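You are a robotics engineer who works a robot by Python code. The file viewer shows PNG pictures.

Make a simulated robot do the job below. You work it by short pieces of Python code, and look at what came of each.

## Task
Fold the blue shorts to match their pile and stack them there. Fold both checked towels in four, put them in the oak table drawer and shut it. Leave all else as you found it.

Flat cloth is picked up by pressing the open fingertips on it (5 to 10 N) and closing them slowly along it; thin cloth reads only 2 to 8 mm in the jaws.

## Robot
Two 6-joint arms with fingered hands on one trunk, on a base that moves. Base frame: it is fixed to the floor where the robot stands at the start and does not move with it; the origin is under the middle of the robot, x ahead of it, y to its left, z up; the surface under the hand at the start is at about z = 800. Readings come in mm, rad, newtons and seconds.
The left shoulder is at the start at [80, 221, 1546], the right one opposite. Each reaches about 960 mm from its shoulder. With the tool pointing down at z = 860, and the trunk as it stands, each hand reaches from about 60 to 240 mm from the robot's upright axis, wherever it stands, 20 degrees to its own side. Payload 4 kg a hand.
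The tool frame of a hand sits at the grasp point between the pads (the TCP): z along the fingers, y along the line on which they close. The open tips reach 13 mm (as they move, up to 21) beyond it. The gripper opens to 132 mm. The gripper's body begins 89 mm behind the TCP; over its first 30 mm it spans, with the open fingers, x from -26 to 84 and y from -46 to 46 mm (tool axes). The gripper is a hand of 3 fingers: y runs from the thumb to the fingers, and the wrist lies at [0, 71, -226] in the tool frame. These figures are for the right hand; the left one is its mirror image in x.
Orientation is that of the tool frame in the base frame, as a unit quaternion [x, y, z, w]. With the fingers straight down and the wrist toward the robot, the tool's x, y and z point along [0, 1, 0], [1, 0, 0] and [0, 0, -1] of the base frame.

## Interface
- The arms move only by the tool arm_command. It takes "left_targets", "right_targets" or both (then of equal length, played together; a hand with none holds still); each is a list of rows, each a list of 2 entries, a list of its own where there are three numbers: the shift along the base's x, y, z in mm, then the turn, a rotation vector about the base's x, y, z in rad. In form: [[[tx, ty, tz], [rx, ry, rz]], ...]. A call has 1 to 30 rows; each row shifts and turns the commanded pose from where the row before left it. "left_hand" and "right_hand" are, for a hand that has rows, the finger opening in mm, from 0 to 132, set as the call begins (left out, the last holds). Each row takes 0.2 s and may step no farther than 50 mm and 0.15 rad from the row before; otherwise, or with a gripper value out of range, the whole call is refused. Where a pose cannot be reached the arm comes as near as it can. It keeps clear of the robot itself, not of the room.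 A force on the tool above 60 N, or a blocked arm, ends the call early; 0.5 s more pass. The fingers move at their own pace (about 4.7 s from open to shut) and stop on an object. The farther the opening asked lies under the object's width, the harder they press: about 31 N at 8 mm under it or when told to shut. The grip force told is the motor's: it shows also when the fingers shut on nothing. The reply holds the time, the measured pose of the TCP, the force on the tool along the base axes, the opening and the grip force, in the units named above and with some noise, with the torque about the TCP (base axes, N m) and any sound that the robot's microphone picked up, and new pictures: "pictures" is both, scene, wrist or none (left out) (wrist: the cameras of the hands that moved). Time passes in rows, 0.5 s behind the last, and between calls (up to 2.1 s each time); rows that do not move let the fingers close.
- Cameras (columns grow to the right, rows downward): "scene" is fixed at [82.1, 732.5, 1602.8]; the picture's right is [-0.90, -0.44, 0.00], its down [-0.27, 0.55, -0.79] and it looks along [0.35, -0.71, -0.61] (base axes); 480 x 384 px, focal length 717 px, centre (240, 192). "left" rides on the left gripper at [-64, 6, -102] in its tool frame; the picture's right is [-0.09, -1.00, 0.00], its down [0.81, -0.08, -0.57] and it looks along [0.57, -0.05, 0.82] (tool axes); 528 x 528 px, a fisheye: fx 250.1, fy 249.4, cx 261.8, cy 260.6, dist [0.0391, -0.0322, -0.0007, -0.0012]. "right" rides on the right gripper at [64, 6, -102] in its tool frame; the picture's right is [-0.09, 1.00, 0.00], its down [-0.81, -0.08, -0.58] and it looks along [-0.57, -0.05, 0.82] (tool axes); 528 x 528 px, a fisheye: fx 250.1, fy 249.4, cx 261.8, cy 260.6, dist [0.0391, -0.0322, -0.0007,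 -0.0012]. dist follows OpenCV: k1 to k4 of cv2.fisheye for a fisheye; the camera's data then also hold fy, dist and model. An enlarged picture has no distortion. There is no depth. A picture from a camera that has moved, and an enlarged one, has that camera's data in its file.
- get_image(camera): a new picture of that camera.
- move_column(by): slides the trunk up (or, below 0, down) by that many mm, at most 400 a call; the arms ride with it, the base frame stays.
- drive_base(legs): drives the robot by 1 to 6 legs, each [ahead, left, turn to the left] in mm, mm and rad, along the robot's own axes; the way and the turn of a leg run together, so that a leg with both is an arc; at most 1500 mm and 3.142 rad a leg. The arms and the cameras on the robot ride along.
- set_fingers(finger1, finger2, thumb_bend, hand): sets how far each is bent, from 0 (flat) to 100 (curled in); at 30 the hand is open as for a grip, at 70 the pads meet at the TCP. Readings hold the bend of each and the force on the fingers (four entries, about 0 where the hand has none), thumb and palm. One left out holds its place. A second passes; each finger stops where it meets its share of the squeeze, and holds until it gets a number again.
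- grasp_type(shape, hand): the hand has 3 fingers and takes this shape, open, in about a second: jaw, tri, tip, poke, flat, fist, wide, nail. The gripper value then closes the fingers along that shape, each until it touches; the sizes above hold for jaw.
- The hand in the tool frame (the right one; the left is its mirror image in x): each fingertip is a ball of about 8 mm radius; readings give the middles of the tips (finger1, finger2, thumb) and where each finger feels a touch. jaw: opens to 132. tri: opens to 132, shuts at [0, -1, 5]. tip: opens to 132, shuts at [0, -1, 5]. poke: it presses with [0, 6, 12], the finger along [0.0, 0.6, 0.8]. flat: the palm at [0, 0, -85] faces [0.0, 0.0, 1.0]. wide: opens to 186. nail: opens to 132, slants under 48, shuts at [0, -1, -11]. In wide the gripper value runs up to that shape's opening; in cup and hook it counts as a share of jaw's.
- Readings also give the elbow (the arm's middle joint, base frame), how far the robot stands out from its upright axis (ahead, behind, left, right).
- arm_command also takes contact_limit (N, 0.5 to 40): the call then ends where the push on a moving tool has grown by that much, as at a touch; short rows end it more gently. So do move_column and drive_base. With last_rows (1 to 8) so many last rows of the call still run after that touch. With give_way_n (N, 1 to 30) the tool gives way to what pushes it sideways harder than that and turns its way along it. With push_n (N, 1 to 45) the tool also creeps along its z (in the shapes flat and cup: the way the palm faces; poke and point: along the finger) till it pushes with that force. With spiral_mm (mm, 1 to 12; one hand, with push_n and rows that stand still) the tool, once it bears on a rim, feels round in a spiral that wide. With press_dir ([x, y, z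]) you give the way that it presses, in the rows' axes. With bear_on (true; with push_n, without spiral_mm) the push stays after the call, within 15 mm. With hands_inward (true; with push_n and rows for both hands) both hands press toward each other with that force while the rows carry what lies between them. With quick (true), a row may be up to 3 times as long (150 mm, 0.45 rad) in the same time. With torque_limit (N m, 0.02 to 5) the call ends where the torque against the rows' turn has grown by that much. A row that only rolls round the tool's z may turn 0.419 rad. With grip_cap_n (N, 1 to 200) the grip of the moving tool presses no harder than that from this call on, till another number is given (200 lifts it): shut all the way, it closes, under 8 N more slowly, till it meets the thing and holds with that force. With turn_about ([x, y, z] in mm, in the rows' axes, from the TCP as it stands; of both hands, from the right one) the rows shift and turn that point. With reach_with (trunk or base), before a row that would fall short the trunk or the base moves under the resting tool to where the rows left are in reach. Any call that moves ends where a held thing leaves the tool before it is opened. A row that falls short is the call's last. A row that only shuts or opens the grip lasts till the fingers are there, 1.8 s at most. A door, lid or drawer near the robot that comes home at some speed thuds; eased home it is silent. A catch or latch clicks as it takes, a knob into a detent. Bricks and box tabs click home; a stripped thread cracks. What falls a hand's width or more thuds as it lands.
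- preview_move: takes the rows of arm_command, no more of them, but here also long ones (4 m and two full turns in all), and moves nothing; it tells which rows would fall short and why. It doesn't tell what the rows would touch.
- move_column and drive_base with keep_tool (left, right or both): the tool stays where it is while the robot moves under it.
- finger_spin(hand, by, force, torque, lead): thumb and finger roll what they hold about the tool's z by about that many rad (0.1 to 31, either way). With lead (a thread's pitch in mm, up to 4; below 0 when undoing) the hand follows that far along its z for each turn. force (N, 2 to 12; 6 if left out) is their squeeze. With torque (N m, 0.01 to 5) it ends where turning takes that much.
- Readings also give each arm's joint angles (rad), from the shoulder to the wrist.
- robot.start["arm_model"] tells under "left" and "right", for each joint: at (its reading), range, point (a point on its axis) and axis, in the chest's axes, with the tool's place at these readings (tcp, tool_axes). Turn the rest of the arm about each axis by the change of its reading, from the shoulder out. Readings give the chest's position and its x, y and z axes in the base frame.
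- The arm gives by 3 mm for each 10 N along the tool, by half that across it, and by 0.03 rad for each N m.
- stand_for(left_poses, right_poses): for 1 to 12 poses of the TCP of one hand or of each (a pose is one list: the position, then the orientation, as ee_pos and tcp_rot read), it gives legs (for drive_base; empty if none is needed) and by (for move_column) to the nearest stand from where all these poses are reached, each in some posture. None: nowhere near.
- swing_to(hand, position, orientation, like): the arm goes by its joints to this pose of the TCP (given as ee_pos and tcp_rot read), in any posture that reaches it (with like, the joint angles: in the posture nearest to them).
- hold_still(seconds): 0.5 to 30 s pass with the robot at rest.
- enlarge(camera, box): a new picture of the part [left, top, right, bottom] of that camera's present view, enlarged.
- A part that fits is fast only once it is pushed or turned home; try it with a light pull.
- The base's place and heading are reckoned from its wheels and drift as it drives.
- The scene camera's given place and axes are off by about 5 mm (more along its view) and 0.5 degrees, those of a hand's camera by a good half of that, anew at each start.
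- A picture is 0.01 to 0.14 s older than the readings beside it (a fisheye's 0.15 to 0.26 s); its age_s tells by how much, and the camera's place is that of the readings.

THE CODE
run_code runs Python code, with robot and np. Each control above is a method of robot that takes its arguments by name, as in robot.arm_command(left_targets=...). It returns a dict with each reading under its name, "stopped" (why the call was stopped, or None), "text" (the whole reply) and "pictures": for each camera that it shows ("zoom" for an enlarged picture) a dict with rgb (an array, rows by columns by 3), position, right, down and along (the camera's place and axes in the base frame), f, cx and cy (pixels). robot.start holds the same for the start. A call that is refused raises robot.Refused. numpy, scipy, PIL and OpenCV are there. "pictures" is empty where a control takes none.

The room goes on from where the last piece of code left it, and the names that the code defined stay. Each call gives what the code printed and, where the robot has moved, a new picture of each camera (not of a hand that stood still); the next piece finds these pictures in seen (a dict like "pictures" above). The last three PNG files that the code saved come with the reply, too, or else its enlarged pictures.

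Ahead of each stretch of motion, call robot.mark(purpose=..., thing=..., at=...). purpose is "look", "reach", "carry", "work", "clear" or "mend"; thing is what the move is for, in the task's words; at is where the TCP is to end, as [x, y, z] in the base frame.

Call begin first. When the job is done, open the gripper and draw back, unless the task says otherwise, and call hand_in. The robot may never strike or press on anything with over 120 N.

Request:
begin()

```text
The code runs in /workdir/runs/start0.
time_s: 0.0
left_ee_pos: [651.5, 200.3, 992.9]
left_tcp_rot: [0.707, 0.708, 0.0, -0.001]
left_force: [0.0, 0.0, 0.0]
left_torque: [0.0, 0.0, 0.0]
left_finger_gap: 131.9
left_grip_force: 0.1
left_shape: jaw
left_bend: [30.0, 30.0, 30.0]
left_finger forces: [0.0, 0.0, 0.1, 0.1, 0.0, 0.0]
left_fingertips: [[-12.4, 74.4, 4.9], [12.8, 74.5, 5.4], [-0.2, -74.7, 3.8]]
left_joint angles: [-0.031, 0.892, 0.0, 0.436, 0.023, -2.023, 0.037]
left_elbow: [395.0, 211.0, 1340.0]
right_ee_pos: [598.3, -261.8, 930.2]
right_tcp_rot: [0.707, 0.707, 0.0, -0.001]
right_force: [0.0, 0.0, 0.0]
right_torque: [0.0, 0.0, 0.0]
right_finger_gap: 131.9
right_grip_force: 0.1
right_shape: jaw
right_bend: [30.0, 30.0, 30.0]
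right_finger forces: [0.0, 0.0, 0.1, 0.1, 0.0, 0.0]
right_fingertips: [[12.5, 74.1, 5.3], [-12.0, 73.2, 4.6], [0.8, -75.0, 4.3]]
right_joint angles: [0.07, 0.674, 0.0, 0.656, -0.049, -2.025, -0.075]
right_elbow: [343.0, -239.0, 1277.0]
trunk travel left (down, up): [-799.0, 41.0]
robot x, y, heading: [0.9, 1.2, 0.001]
stands out: [780.0, 290.0, 290.0, 300.0]
chest position: [5.9, -0.3, 1546.3]
chest axes: [[1.0, 0.0, -0.0038], [0.0, 1.0, 0.0002], [0.0038, -0.0002, 1.0]]
at 0 s; pictures: scene, right, left
```

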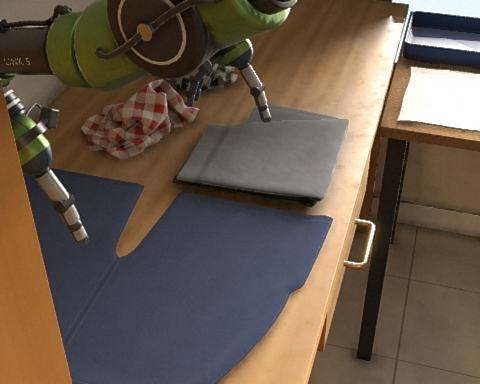

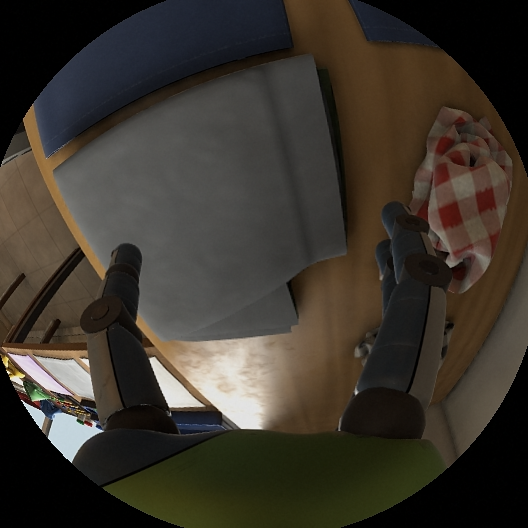

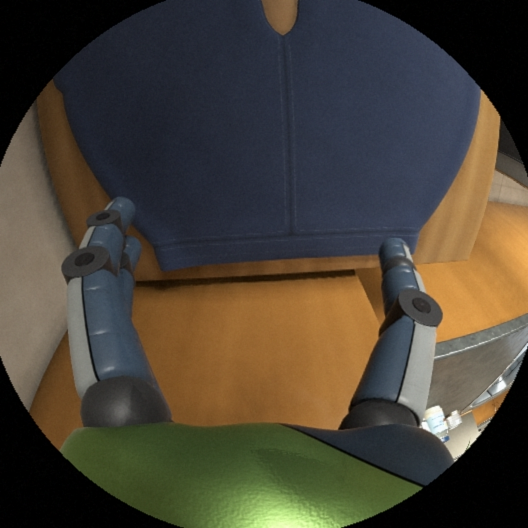

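```python
import numpy as np, cv2, os, json
from PIL import Image
print(robot.start.keys())
for k,v in robot.start['pictures'].items():
    print(k,{a:(b if a!='rgb' else b.shape) for a,b in v.items()})
print(robot.start['arm_model'])
print(os.getcwd(), os.listdir('.'))
for k,v in robot.start['pictures'].items():
    Image.fromarray(v['rgb']).resize((v['rgb'].shape[1]*2,v['rgb'].shape[0]*2),Image.LANCZOS).save(f's_{k}.png')
```

```text
dict_keys(['stopped', 'text', 'time_s', 'left_ee_pos', 'left_tcp_rot', 'left_force', 'left_torque', 'left_finger_gap', 'left_grip_force', 'left_shape', 'left_bend', 'left_finger forces', 'left_fingertips', 'left_joint angles', 'left_elbow', 'right_ee_pos', 'right_tcp_rot', 'right_force', 'right_torque', 'right_finger_gap', 'right_grip_force', 'right_shape', 'right_bend', 'right_finger forces', 'right_fingertips', 'right_joint angles', 'right_elbow', 'trunk travel left (down, up)', 'robot x, y, heading', 'stands out', 'chest position', 'chest axes', 'pictures', 'arm_model'])
scene {'position': array([  82.1,  732.5, 1602.8]), 'right': array([-0.8966, -0.4429,  0.    ]), 'down': array([-0.2698,  0.5461, -0.7931]), 'along': array([ 0.3513, -0.711 , -0.6091]), 'f': 716.6, 'cx': 240.0, 'cy': 192.0, 'age_s': 0.045, 'rgb': (384, 480, 3)}
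right {'position': array([ 604.7, -197.4, 1031.4]), 'right': array([ 0.9957, -0.0925, -0.0033]), 'down': array([-0.0738, -0.8152,  0.5745]), 'along': array([-0.0559, -0.5718, -0.8185]), 'f': 250.1, 'cx': 261.8, 'cy': 260.6, 'fy': 249.4, 'dist': array([ 0.0391, -0.0322, -0.0007, -0.0012]), 'model': 'fisheye', 'age_s': 0.193, 'rgb': (528, 528, 3)}
left {'position': array([ 656.9,  137.5, 1094.8]), 'right': array([-0.9955, -0.0946,  0.0034]), 'down': array([-0.0754,  0.8137,  0.5764]), 'along': array([-0.0574,  0.5736, -0.8171]), 'f': 250.1, 'cx': 261.8, 'cy': 260.6, 'fy': 249.4, 'dist': array([ 0.0391, -0.0322, -0.0007, -0.0012]), 'model': 'fisheye', 'age_s': 0.221, 'rgb': (528, 528, 3)}
{'left': {'at': [-0.03211, 0.89169, 0.0, 0.43563, 0.02339, -2.02353, 0.037], 'range': [[-1.8675, 1.8675], [-1.15192, 2.16421], [0.0, 0.0], [0.03491, 2.56563], [-2.86234, 2.86234], [-2.00713, 2.00713], [-3.00197, 3.00197]], 'point': [[73.7, 221.1, 104.0], [74.1, 221.1, 0.4], [161.9, 218.3, -69.9], [390.4, 210.9, -204.4], [487.6, 207.8, -267.3], [713.4, 200.5, -322.5], [668.7, 200.5, -376.3]], 'axis': [[-0.0038, 0.0002, 1.0], [-0.0321, -0.9995, 0.0001], [0.0, 0.0, 0.0], [-0.0321, -0.9995, 0.0001], [-0.9709, 0.0312, 0.2374], [-0.0266, -0.9994, 0.0228], [0.6387, 0.0005, 0.7694]], 'slides': [False, False, False, False, False, False, False], 'tcp': [643.9, 200.6, -548.4], 'tool_axes': [[-0.0019, 1.0, 0.0009], [1.0, 0.0019, 0.0053], [0.0053, 0.0009, -1.0]]}, 'right': {'at': [0.06999, 0.673, 0.0, 0.65659, -0.04904, -2.02441, -0.07557], 'range': [[-1.8675, 1.8675], [-1.15192, 2.16421], [0.0, 0.0], [0.03491, 2.56563], [-2.86234, 2.86234], [-2.00713, 2.00713], [-3.00197, 3.00197]], 'point': [[73.7, -220.5, 104.1], [74.1, -220.6, 0.5], [144.4, -225.5, -87.2], [337.9, -239.0, -268.1], [435.2, -245.8, -330.7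], [660.7, -261.6, -385.4], [616.0, -261.6, -439.3]], 'axis': [[0.0038, -0.0002, -1.0], [-0.0699, -0.9976, -0.0001], [0.0, 0.0, 0.0], [-0.0699, -0.9976, -0.0001], [0.9696, -0.0679, -0.2351], [-0.0583, -0.9972, 0.0476], [-0.6385, 0.0005, -0.7696]], 'slides': [False, False, False, False, False, False, False], 'tcp': [591.2, -261.5, -611.4], 'tool_axes': [[0.0001, 1.0, 0.0006], [1.0, -0.0001, 0.0056], [0.0056, 0.0006, -1.0]]}}
/workdir/runs/start0 ['now.json', '.link', '.new', '.mark', '.shown', 'printed.txt', 'pics']
at 0 s; pictures: s_scene.png, s_right.png, s_left.png
```

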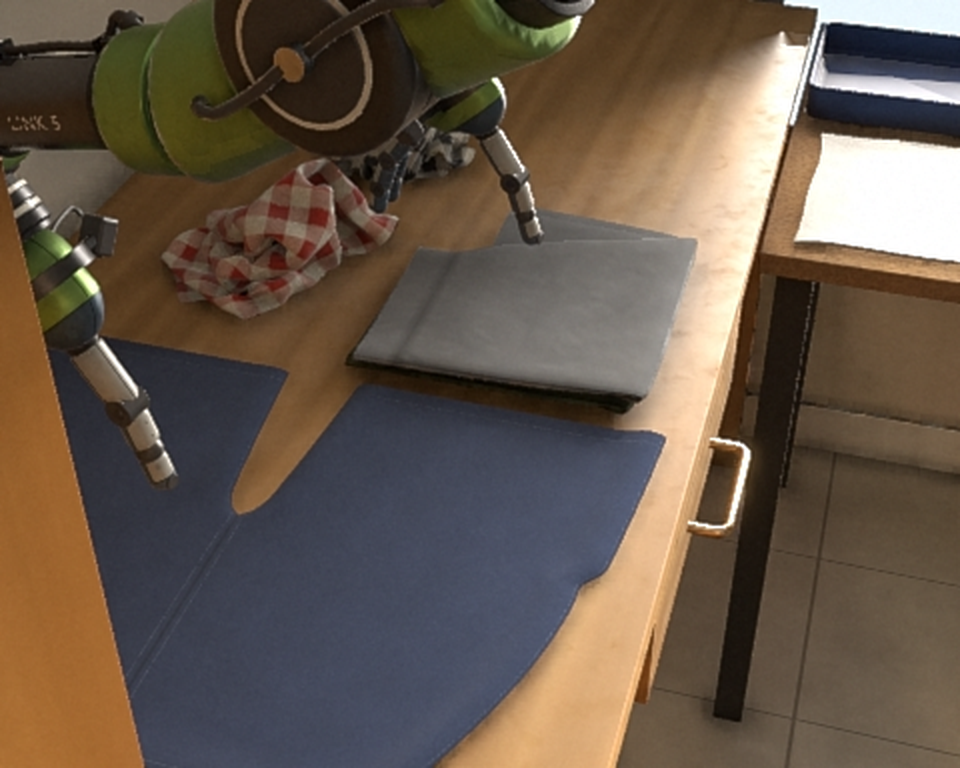

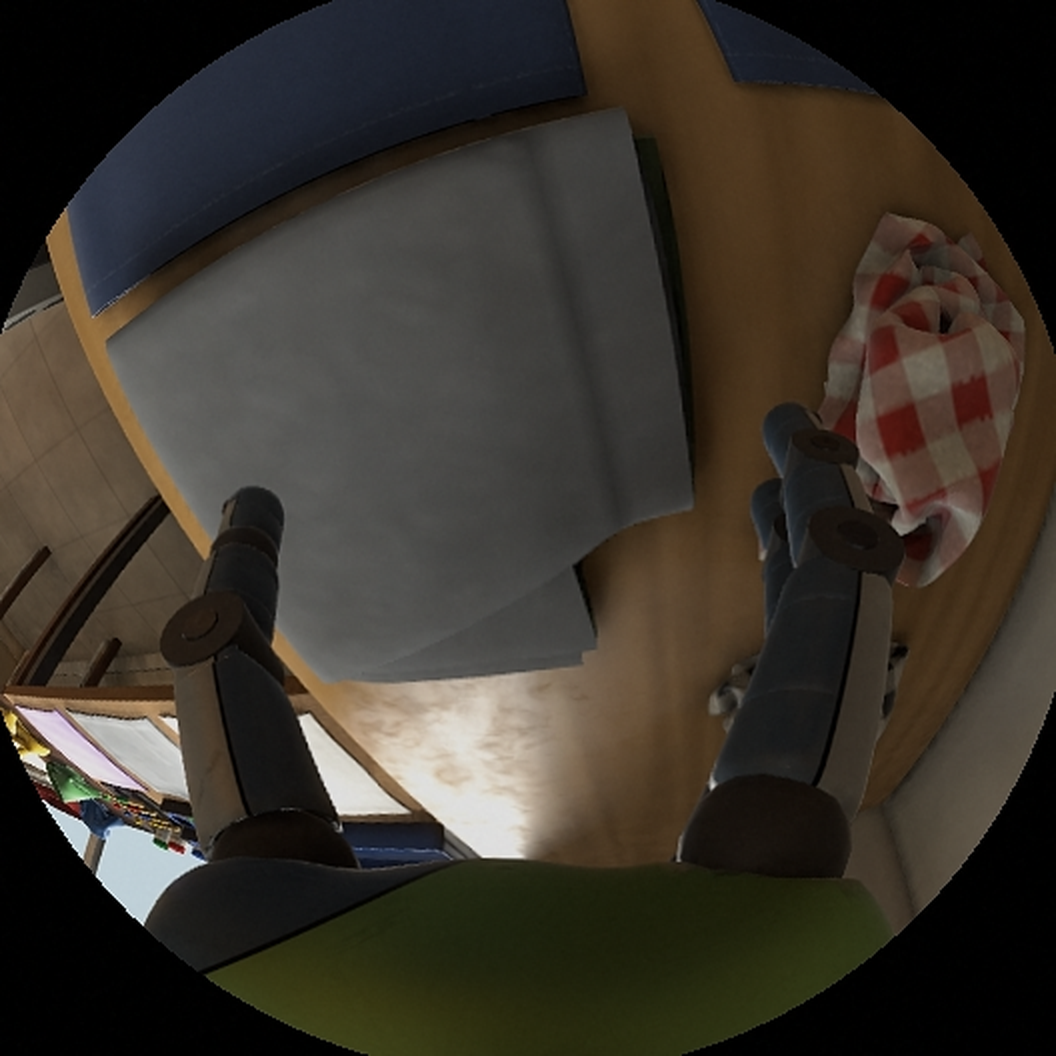

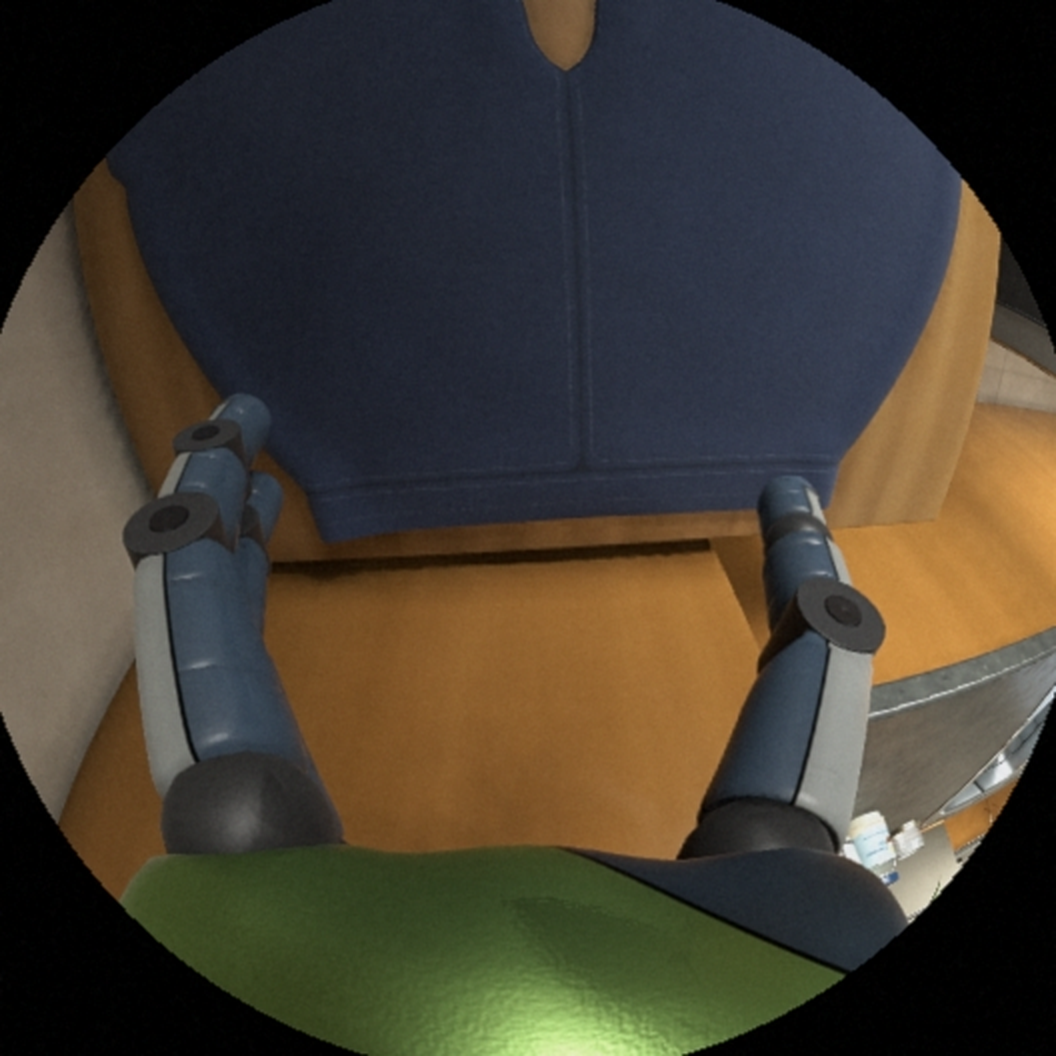

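```python
lib = r'''
import numpy as np, cv2
from PIL import Image, ImageDraw
from scipy.spatial.transform import Rotation as Rot
def proj(c,P):
    P=np.asarray(P,float); d=P-np.asarray(c['position'])
    x=d@np.asarray(c['right']); y=d@np.asarray(c['down']); z=d@np.asarray(c['along'])
    if c.get('model')=='fisheye':
        r=np.hypot(x,y); th=np.arctan2(r,z); k=c['dist']
        td=th*(1+k[0]*th**2+k[1]*th**4+k[2]*th**6+k[3]*th**8)
        s=td/np.maximum(r,1e-9)
        u=c['f']*x*s+c['cx']; v=c.get('fy',c['f'])*y*s+c['cy']
        ok=th<1.25
    else:
        zz=np.maximum(z,1e-6)
        u=c['f']*x/zz+c['cx']; v=c.get('fy',c['f'])*y/zz+c['cy']; ok=z>1
    return np.stack([u,v],-1),ok
def ray(c,u,v):
    x=(u-c['cx'])/c['f']; y=(v-c['cy'])/c.get('fy',c['f'])
    if c.get('model')=='fisheye':
        td=np.hypot(x,y); k=c['dist']; th=td
        for _ in range(20):
            f=th*(1+k[0]*th**2+k[1]*th**4+k[2]*th**6+k[3]*th**8)-td
            df=1+3*k[0]*th**2+5*k[1]*th**4+7*k[2]*th**6+9*k[3]*th**8
            th-=f/df
        s=np.sin(th)/max(td,1e-9); d=np.array([x*s,y*s,np.cos(th)])
    else: d=np.array([x,y,1.]); d/=np.linalg.norm(d)
    return d[0]*np.asarray(c['right'])+d[1]*np.asarray(c['down'])+d[2]*np.asarray(c['along'])
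def hit(c,u,v,z=800):
    d=ray(c,u,v); p=np.asarray(c['position']); return p+d*(z-p[2])/d[2]
def tri(obs):
    A=np.zeros((3,3)); b=np.zeros(3)
    for c,u,v in obs:
        d=ray(c,u,v); M=np.eye(3)-np.outer(d,d); A+=M; b+=M@np.asarray(c['position'])
    p=np.linalg.solve(A,b)
    res=[np.linalg.norm(np.cross(p-np.asarray(c['position']),ray(c,u,v))) for c,u,v in obs]
    return p,res
def ortho(c,xr=(300,1100),yr=(-800,500),z=800,s=1.0,grid=100,gain=1.0,name=None,pts=None):
    # picture: up = +x, left = +y
    W=int((yr[1]-yr[0])*s); H=int((xr[1]-xr[0])*s)
    yy=yr[1]-(np.arange(W)+.5)/s; xx=xr[1]-(np.arange(H)+.5)/s
    Y,X=np.meshgrid(yy,xx); P=np.stack([X,Y,np.full_like(X,z)],-1)
    uv,ok=proj(c,P); uv[~ok]=-100
    im=cv2.remap(np.ascontiguousarray(c['rgb']),uv[...,0].astype(np.float32),uv[...,1].astype(np.float32),cv2.INTER_CUBIC)
    if gain!=1: im=(255*np.clip(im/255.,0,1)**(1/gain)).astype(np.uint8)
    I=Image.fromarray(im); D=ImageDraw.Draw(I,'RGBA')
    if grid:
        for x in range(int(np.ceil(xr[0]/grid))*grid,int(xr[1])+1,grid):
            r=(xr[1]-x)*s; D.line([(0,r),(W,r)],fill=(255,255,0,70)); D.text((2,r+1),str(x),fill=(255,255,0,255))
        for y in range(int(np.ceil(yr[0]/grid))*grid,int(yr[1])+1,grid):
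            q=(yr[1]-y)*s; D.line([(q,0),(q,H)],fill=(255,255,0,70)); D.text((q+2,2),str(y),fill=(255,255,0,255))
    if pts is not None:
        for p in pts:
            q=(yr[1]-p[1])*s; r=(xr[1]-p[0])*s; D.ellipse([q-3,r-3,q+3,r+3],outline=(0,255,0,255))
    if name: I.save(name)
    return I
def big(c,name,k=2,gain=1.0):
    im=c['rgb']
    if gain!=1: im=(255*np.clip(im/255.,0,1)**(1/gain)).astype(np.uint8)
    Image.fromarray(im).resize((im.shape[1]*k,im.shape[0]*k),Image.LANCZOS).save(name)
'''
open('lib.py','w').write(lib); exec(lib)
S0=robot.start['pictures']
for k in S0: ortho(S0[k],xr=(250,1150),yr=(-900,500),s=0.9,name=f'o_{k}.png',gain=1.3)
```

```text
at 0 s; pictures: o_scene.png, o_right.png, o_left.png
```

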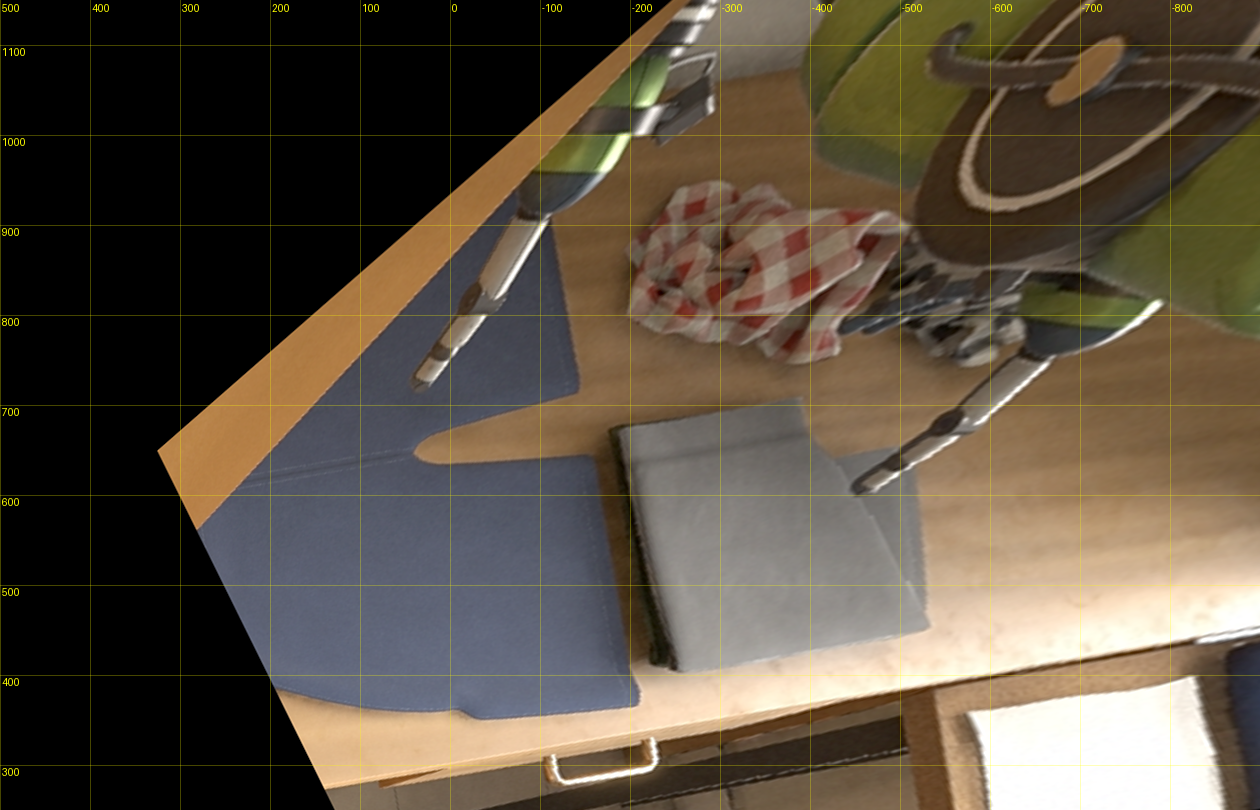

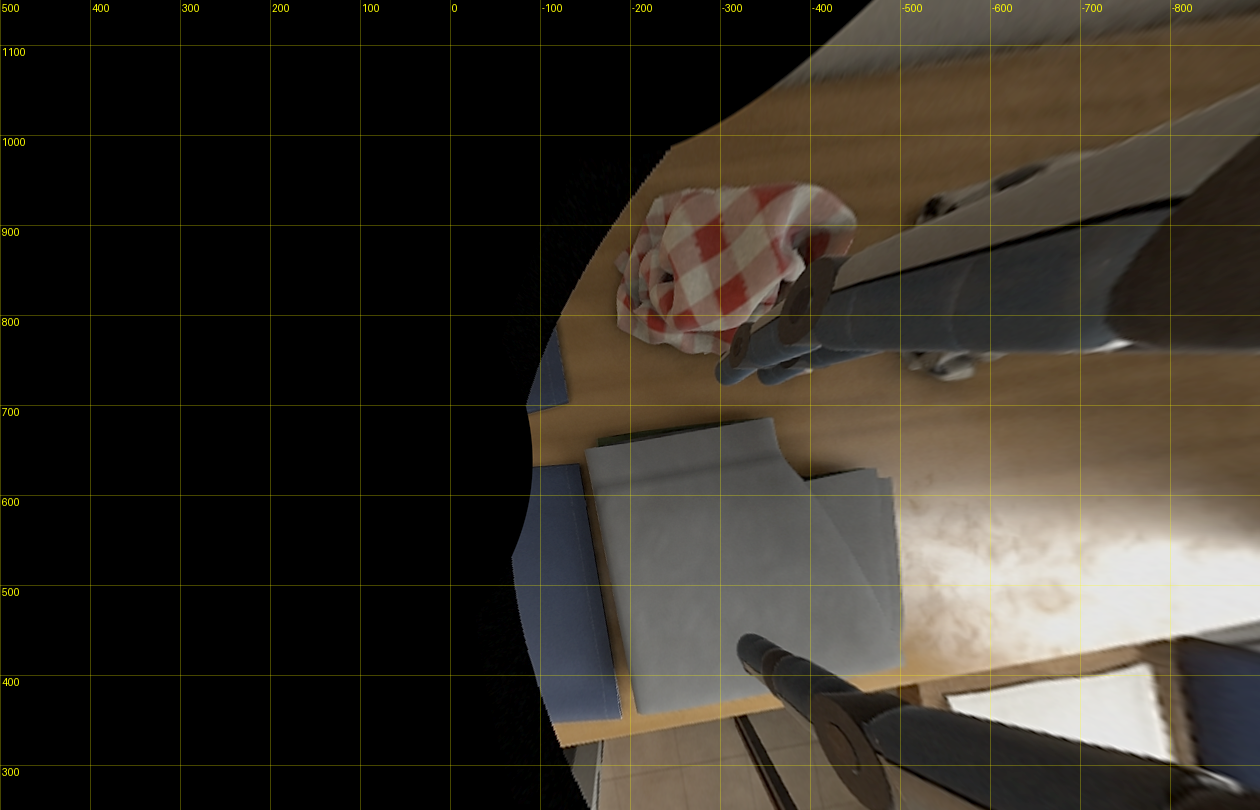

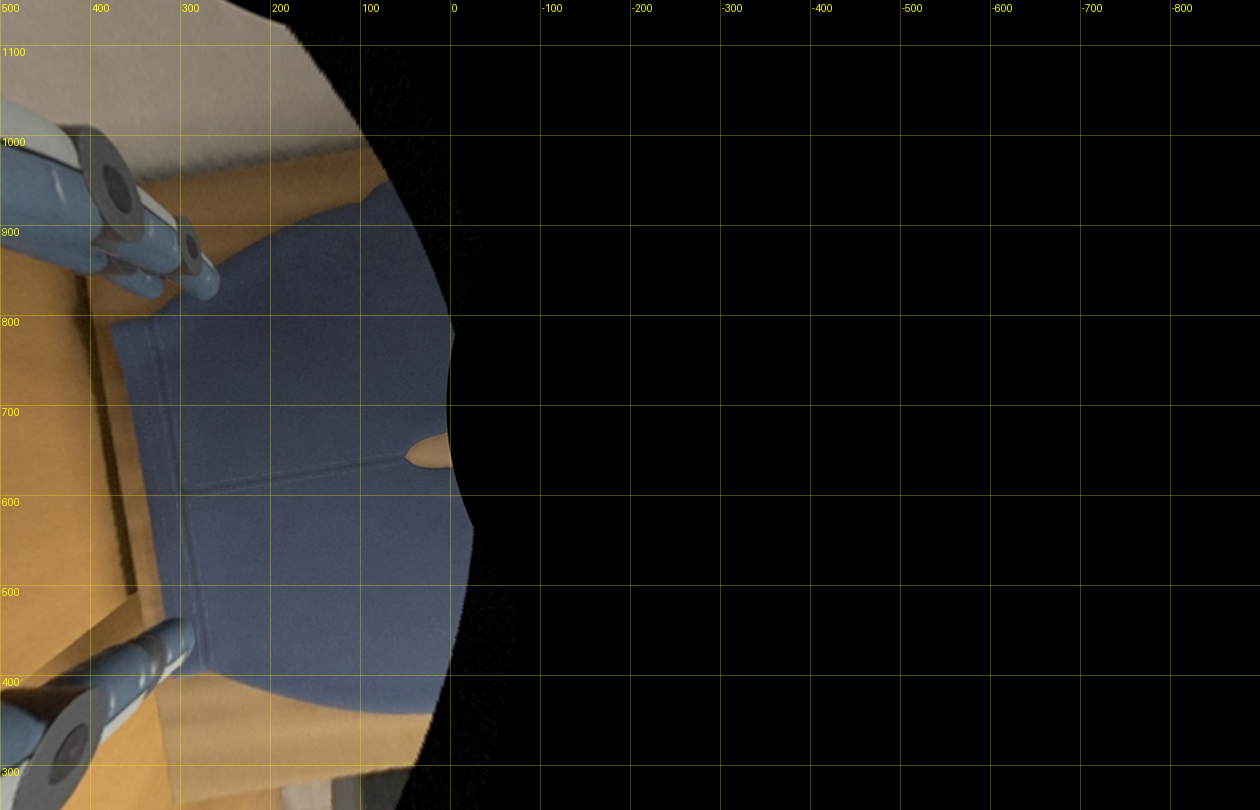

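```python
a=robot.enlarge(camera='scene',box=[160,90,360,250]); z1=a['pictures']['zoom']; print({k:(v if k!='rgb' else v.shape) for k,v in z1.items()})
big(z1,'z1.png',2,1.3)
a=robot.enlarge(camera='scene',box=[280,150,480,384]); z2=a['pictures']['zoom']; big(z2,'z2.png',2,1.3)
a=robot.enlarge(camera='scene',box=[70,40,270,170]); z3=a['pictures']['zoom']; big(z3,'z3.png',2,1.3)
print(a['text'])
```

```text
{'position': array([  82.1,  732.5, 1602.8]), 'right': array([-0.8966, -0.4429,  0.    ]), 'down': array([-0.2698,  0.5461, -0.7931]), 'along': array([ 0.3513, -0.711 , -0.6091]), 'f': 1719.7, 'cx': 192.0, 'cy': 244.8, 'age_s': 0.045, 'rgb': (384, 480, 3)}
2.40 times; it has an f, cx and cy of its own
at 0 s; pictures: z1.png, z2.png, z3.png
```

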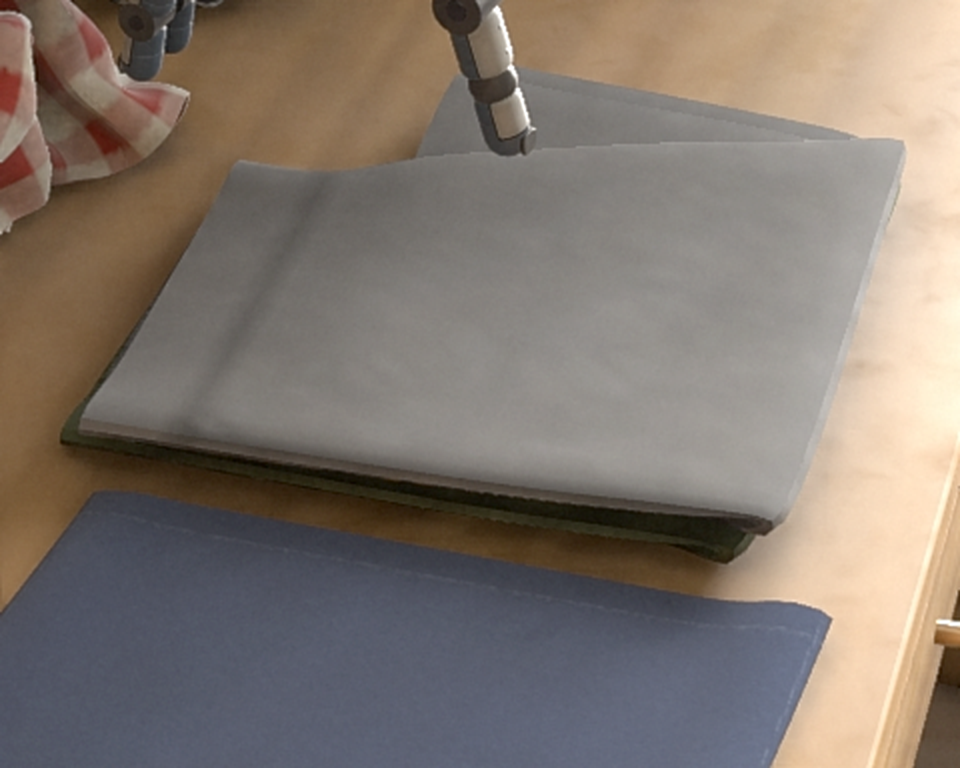

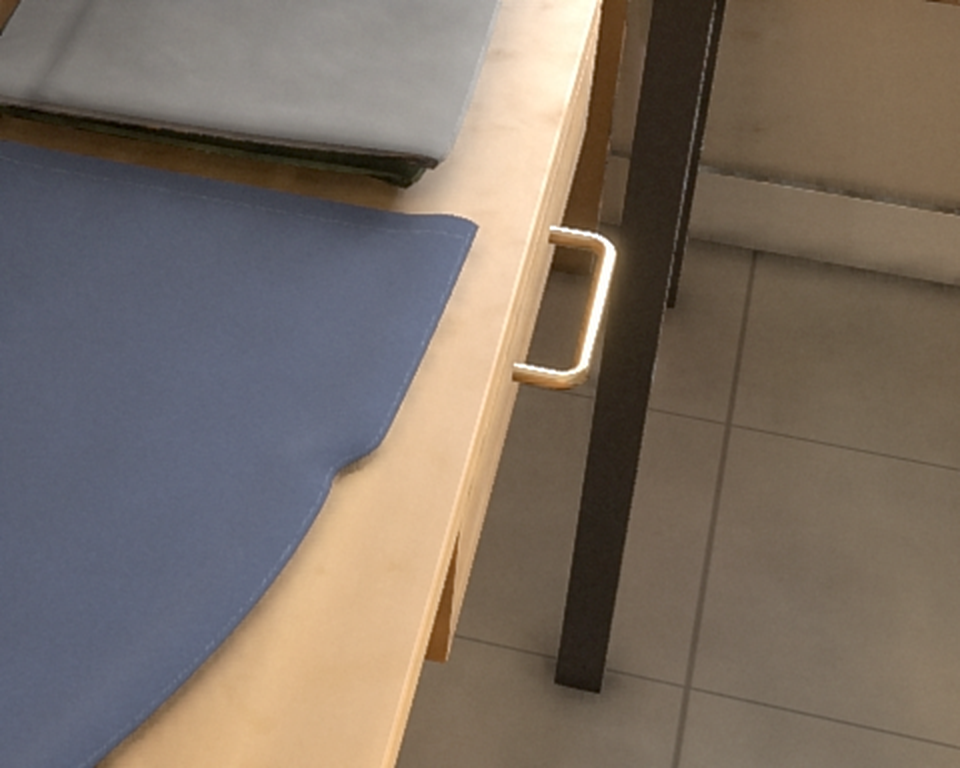

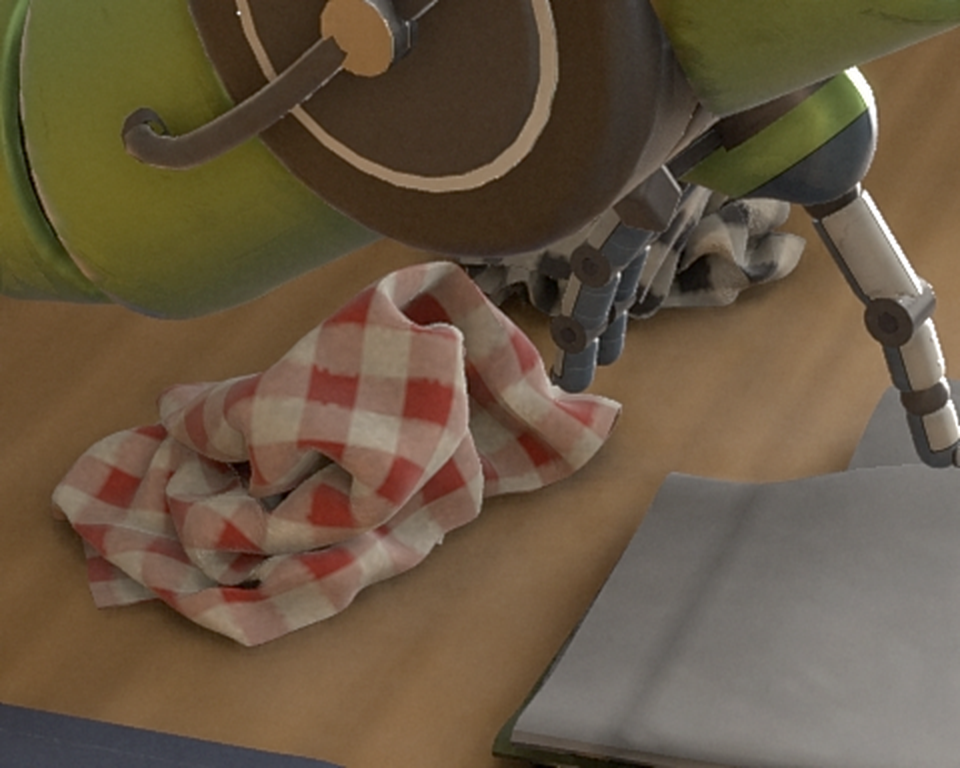

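```python
lib2 = r'''
AM=robot.start['arm_model']
IDX=[0,1,3,4,5,6]
def fk(side,q,full=False):
    m=AM[side]; R=np.eye(3); t=np.zeros(3); pts=[]; axs=[]
    for i in range(7):
        p=np.array(m['point'][i]); a=np.array(m['axis'][i])
        pts.append(R@p+t); axs.append(R@a)
        if i==2: continue
        a=a/np.linalg.norm(a); th=q[i]-m['at'][i]
        K=np.array([[0,-a[2],a[1]],[a[2],0,-a[0]],[-a[1],a[0],0]])
        Ri=np.eye(3)+np.sin(th)*K+(1-np.cos(th))*K@K
        t=R@(p-Ri@p)+t; R=R@Ri
    P=R@np.array(m['tcp'])+t; Rt=R@np.array(m['tool_axes']).T
    return (P,Rt,np.array(pts),np.array(axs)) if full else (P,Rt)
def ik1(side,P,R,q0,it=60,lim=True):
    q=np.array(q0,float); rg=np.array(AM[side]['range'])
    for _ in range(it):
        p,r,pts,axs=fk(side,q,True)
        e=np.r_[(P-p)/300,Rot.from_matrix(R@r.T).as_rotvec()]
        if np.linalg.norm(e)<1e-3: break
        J=np.array([np.r_[np.cross(axs[i],p-pts[i])/300,axs[i]] for i in IDX]).T
        dq=J.T@np.linalg.solve(J@J.T+1e-3*np.eye(6),e)
        n=np.abs(dq).max()
        if n>0.4: dq*=0.4/n
        q[IDX]+=dq
        if lim: q=np.clip(q,rg[:,0],rg[:,1])
    p,r=fk(side,q)
    return q,np.linalg.norm(P-p),np.linalg.norm(Rot.from_matrix(R@r.T).as_rotvec())
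'''
open('lib2.py','w').write(lib2); exec(lib2)
for s in ['left','right']:
    P,R,pts,axs=fk(s,robot.start[s+'_joint angles'],True)
    print(s,P,np.round(R,3))
    W=pts[5]
    print('wrist in tool',R.T@(W-P),'axis7 in tool',R.T@axs[6])
    for q4 in [0.035,0.2,0.436,1,1.5,2,2.56]:
        q=np.array(robot.start[s+'_joint angles']); q[3]=q4
        _,_,pts,_=fk(s,q,True); print(q4,np.linalg.norm(pts[5]-pts[1]))
c=S0['scene']
E=[hit(z2,u/2,v/2) for u,v in [(597,5),(517,300),(440,560),(385,760)]]
print(np.round(E,1))
E=np.array(E); k=np.polyfit(E[:,1],E[:,0],1); print(k,np.degrees(np.arctan(-k[0])))
# triangulate
r=S0['right']; l=S0['left']
print('hem near outer',tri([(z1,831/2,620/2),(r,93/2,316/2)]))
print('hem near inner',tri([(z1,95/2,492/2),(r,586/2,95/2)]))
print('hem far inner',tri([(c,288/2,372/2),(r,735/2,80/2)]))
print('crotch',tri([(c,238/2,514/2),(l,567/2,71/2)]))
print('pile waist left',tri([(z1,80/2,420/2),(r,626/2,108/2)]))
print('pile waist right',tri([(z1,238/2,160/2),(r,693/2,509/2)]))
print('pile fold left',tri([(z1,778/2,522/2),(r,107/2,342/2)]))
print('pile fold right',tri([(z1,905/2,141/2),(r,330/2,681/2)]))
```

```text
left [ 644.34180066  201.3090741  -548.16684041] [[-0.003  1.     0.007]
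 [ 1.     0.003  0.001]
 [ 0.001  0.007 -1.   ]]
wrist in tool [-2.8740000e-02  7.0697080e+01 -2.2553174e+02] axis7 in tool [-2.1070000e-05  6.4277877e-01 -7.6601444e-01]
0.035 718.2187322655791
0.2 721.0106656824851
0.436 716.499775755497
1 665.8470627941354
1.5 576.8600347543866
2 452.1986128889514
2.56 280.1733715939294
right [ 591.47541936 -261.56639896 -610.99048319] [[ 0.001  1.     0.005]
 [ 1.    -0.001  0.   ]
 [ 0.     0.005 -1.   ]]
wrist in tool [ 4.25420032e-02  7.07655947e+01 -2.25610873e+02] axis7 in tool [-2.5610000e-05 -6.4280981e-01  7.6602470e-01]
0.035 718.3334239219178
0.2 721.1116847818198
0.436 716.5799077507018
1 665.8725478298074
1.5 576.8341245827096
2 452.1212890358654
2.56 280.0400202279376
[[ 373.3 -436.6  800. ]
 [ 325.6 -160.3  800. ]
 [ 296.7   23.8  800. ]
 [ 277.1  137.9  800. ]]
[-1.66705972e-01  2.99997504e+02] 9.464513334246154
hem near outer (array([ 361.37773088, -192.50906633,  809.87202646]), [np.float64(2.133556581104584), np.float64(2.1359132624094674)])
hem near inner (array([ 635.69132198, -145.15648789,  808.5529147 ]), [np.float64(1.920259017705034), np.float64(1.921474759307049)])
hem far inner (array([ 703.08812974, -132.45891764,  808.06720063]), [np.float64(3.1938111650053034), np.float64(3.194333128082329)])
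crotch (array([640.12411488,  51.31280005, 809.53120746]), [np.float64(2.2584466240212384), np.float64(2.258637806910633)])
pile waist left (array([ 647.10823372, -155.96332618,  831.40037532]), [np.float64(1.9761759850984455), np.float64(1.9773417139141496)])
pile waist right (array([ 671.40643063, -326.64553314,  845.25684844]), [np.float64(1.239976498728565), np.float64(1.243013842133623)])
pile fold left (array([ 390.36767577, -209.81547596,  832.11366375]), [np.float64(2.5257552509632872), np.float64(2.5278214881568997)])
pile fold right (array([ 435.91255161, -475.42503126,  828.95164807]), [np.float64(6.447232996381504), np.float64(6.448983599294208)])
at 0 s; pictures: none, as the robot has not moved
```

```python
lib3 = r'''
ANG=np.radians(9.5)
U=np.array([np.cos(ANG),np.sin(ANG),0]); V=np.array([-np.sin(ANG),np.cos(ANG),0]); Z=np.array([0,0,1.])
RT=np.stack([U,V,Z],1)
def B(p): return np.asarray(p,float)@RT.T     # table -> base
def T(p): return np.asarray(p,float)@RT       # base -> table
def camT(c):
    d=dict(c)
    for k in ['position','right','down','along']: d[k]=T(c[k])
    return d
def orthoT(c,**k): return ortho(camT(c),**k)
def hitT(c,u,v,z=806): return T(hit(c,u,v,z))
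'''
open('lib3.py','w').write(lib3); exec(lib3)
for k in S0: orthoT(S0[k],xr=(200,1050),yr=(-800,350),z=807,s=1.0,name=f'o_{k}.png',gain=1.4,grid=50)
```

```text
at 0 s; pictures: o_scene.png, o_right.png, o_left.png
```

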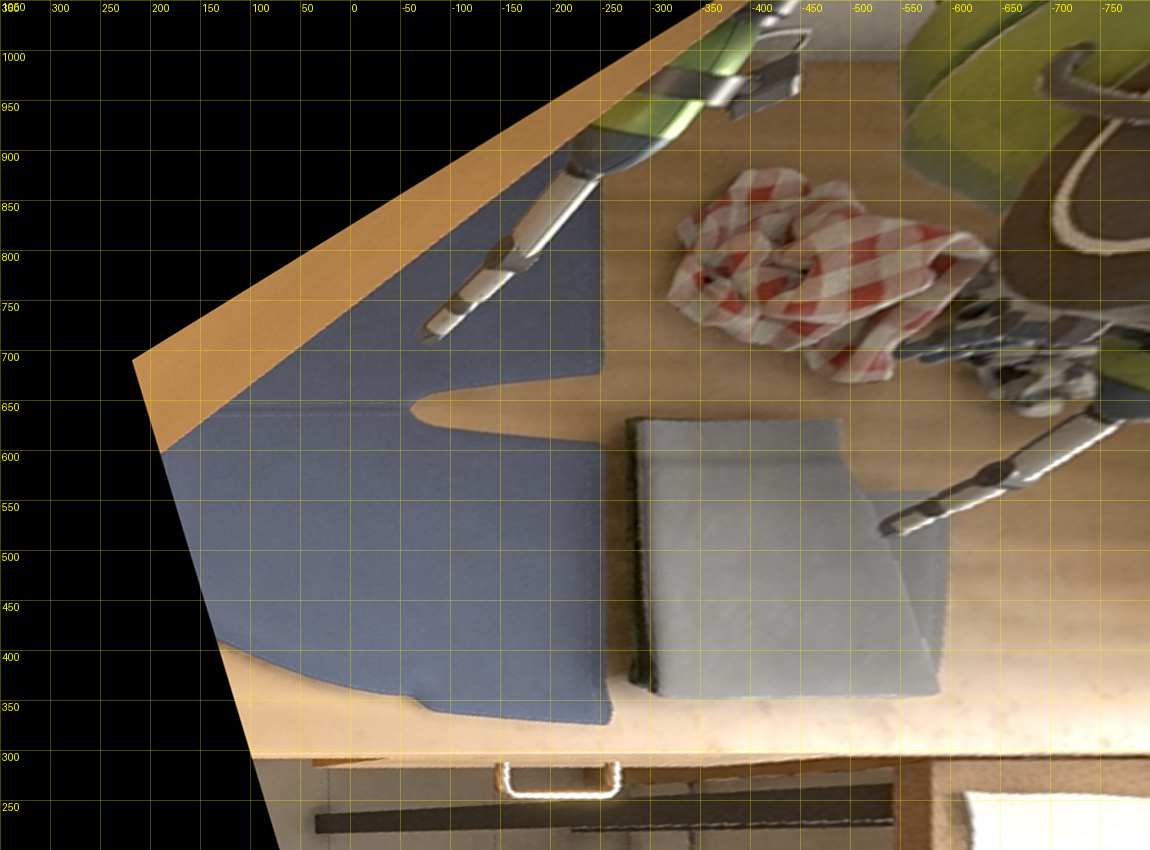

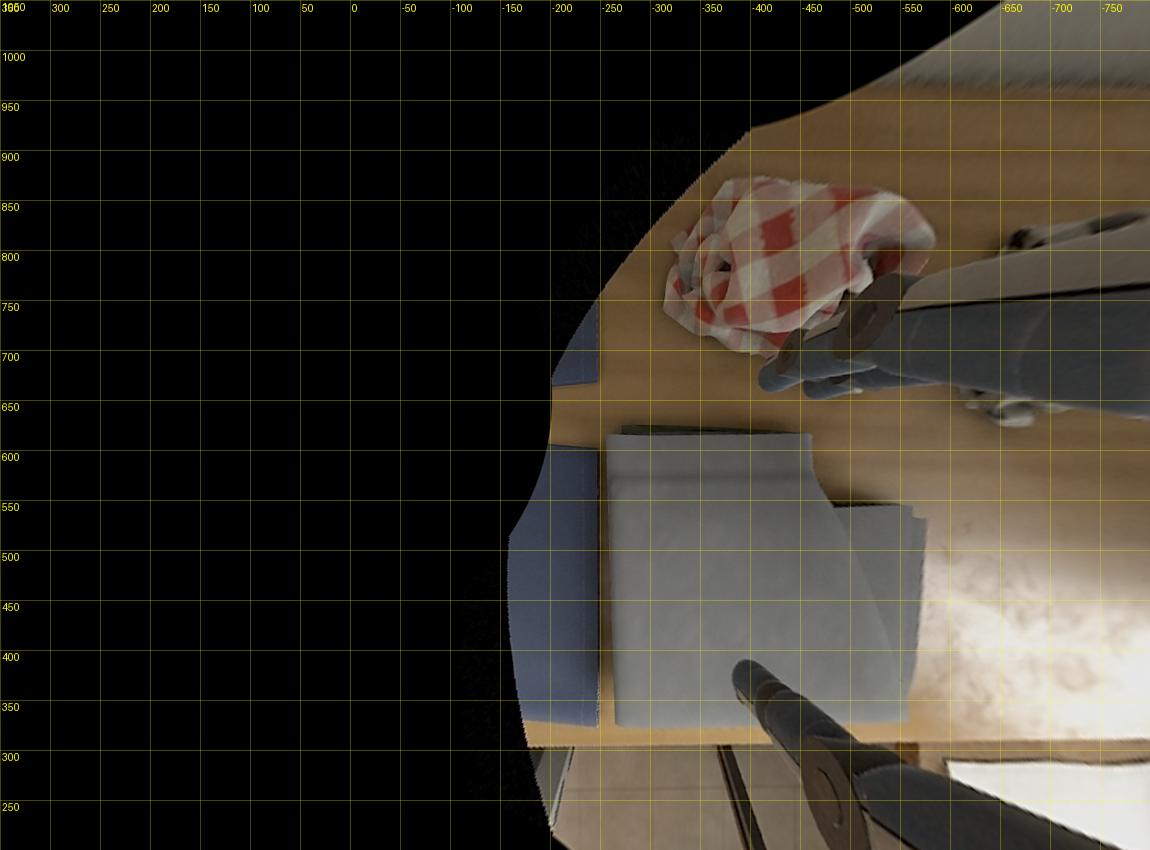

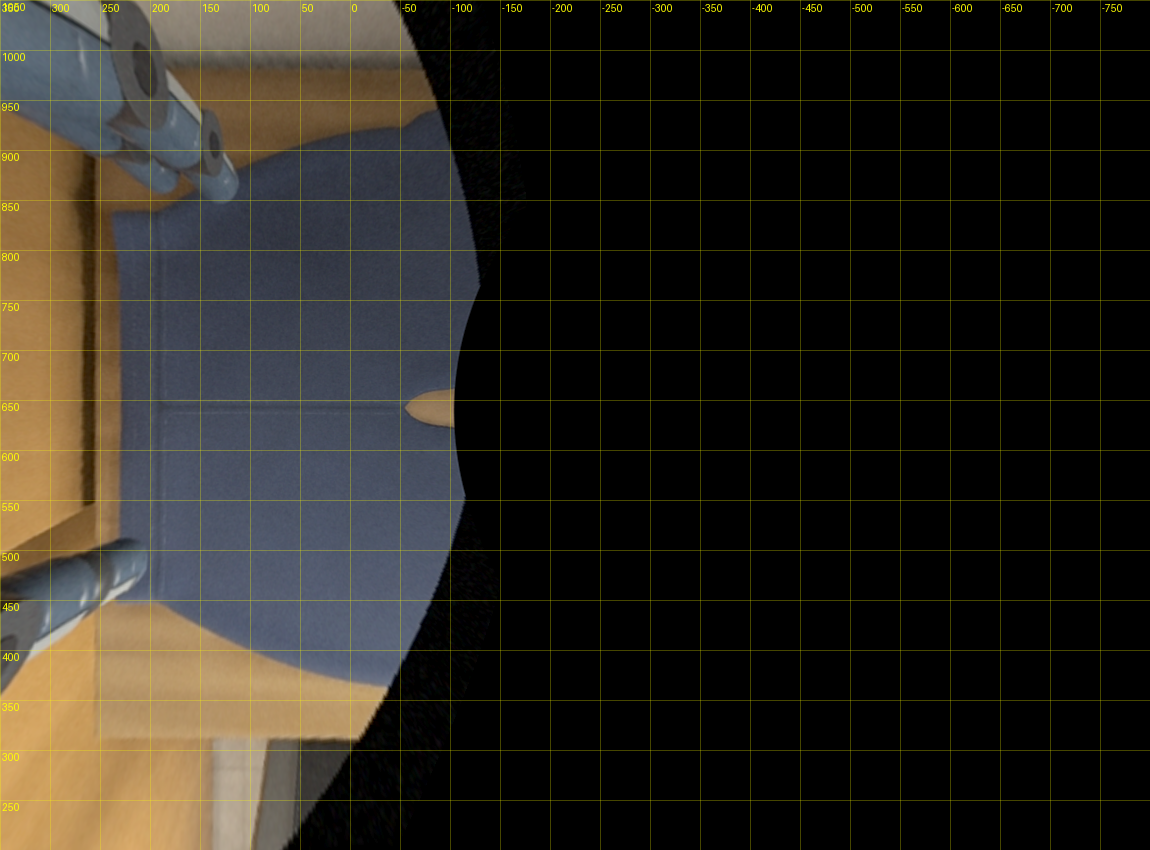

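```python
lib4=r'''
def Rtool(yaw,pitch=0,roll=0):
    # in table frame; yaw deg: direction of tool y from +u toward +v ; pitch: fingers lean toward +u ; roll: fingers lean toward +v
    a=np.radians(yaw); y=np.array([np.cos(a),np.sin(a),0]); z=np.array([0,0,-1.]); x=np.cross(y,z)
    R=np.stack([x,y,z],1)
    return Rot.from_rotvec([np.radians(roll),0,0]).as_matrix()@Rot.from_rotvec([0,-np.radians(pitch),0]).as_matrix()@R
def pose7(p,R): return list(map(float,B(p)))+list(map(float,Rot.from_matrix(RT@R).as_quat()))
'''
open('lib4.py','w').write(lib4); exec(lib4)
for u in [800,850,900,938,980,1030,1080]:
    for yaw in [90,130]:
        try:
            a=robot.stand_for(right_poses=[pose7([u,-212,815],Rtool(yaw))])
            print(u,yaw,a['text'])
        except Exception as e: print(u,yaw,'ERR',e)
a=robot.enlarge(camera='left',box=[400,60,528,260]); big(a['pictures']['zoom'],'z1.png',2,1.5)
a=robot.enlarge(camera='right',box=[0,90,130,350]); big(a['pictures']['zoom'],'z2.png',2,1.5)
a=robot.enlarge(camera='left',box=[330,220,528,480]); big(a['pictures']['zoom'],'z3.png',2,1.3)
```

```text
800 90 legs: [[225.0, -75.0, 0.0], [0.0, 0.0, 0.524]]
by: -200.0
800 130 legs: [[225.0, -75.0, 0.0]]
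by: -300.0
850 90 legs: [[300.0, -75.0, 0.0], [0.0, 0.0, 0.262]]
by: -200.0
850 130 legs: [[300.0, -75.0, 0.0]]
by: -300.0
900 90 legs: [[150.0, -75.0, 0.0], [0.0, 0.0, 1.047]]
by: -300.0
900 130 legs: [[300.0, -75.0, 0.0]]
by: -400.0
938 90 legs: [[225.0, -75.0, 0.0], [0.0, 0.0, 0.524]]
by: -300.0
938 130 legs: [[300.0, -75.0, 0.0], [0.0, 0.0, 0.262]]
by: -300.0
980 90 legs: [[300.0, -75.0, 0.0], [0.0, 0.0, 0.262]]
by: -300.0
980 130 legs: [[300.0, -75.0, 0.0], [0.0, 0.0, 0.262]]
by: -500.0
1030 90 legs: [[300.0, -75.0, 0.0], [0.0, 0.0, 0.262]]
by: -400.0
1030 130 legs: [[300.0, -75.0, 0.0], [0.0, 0.0, 0.262]]
by: -500.0
1080 90 legs: None
by: None
1080 130 legs: [[300.0, -75.0, 0.0], [0.0, 0.0, 0.262]]
by: -500.0
at 0 s; pictures: scene, z1.png, z2.png, z3.png
```

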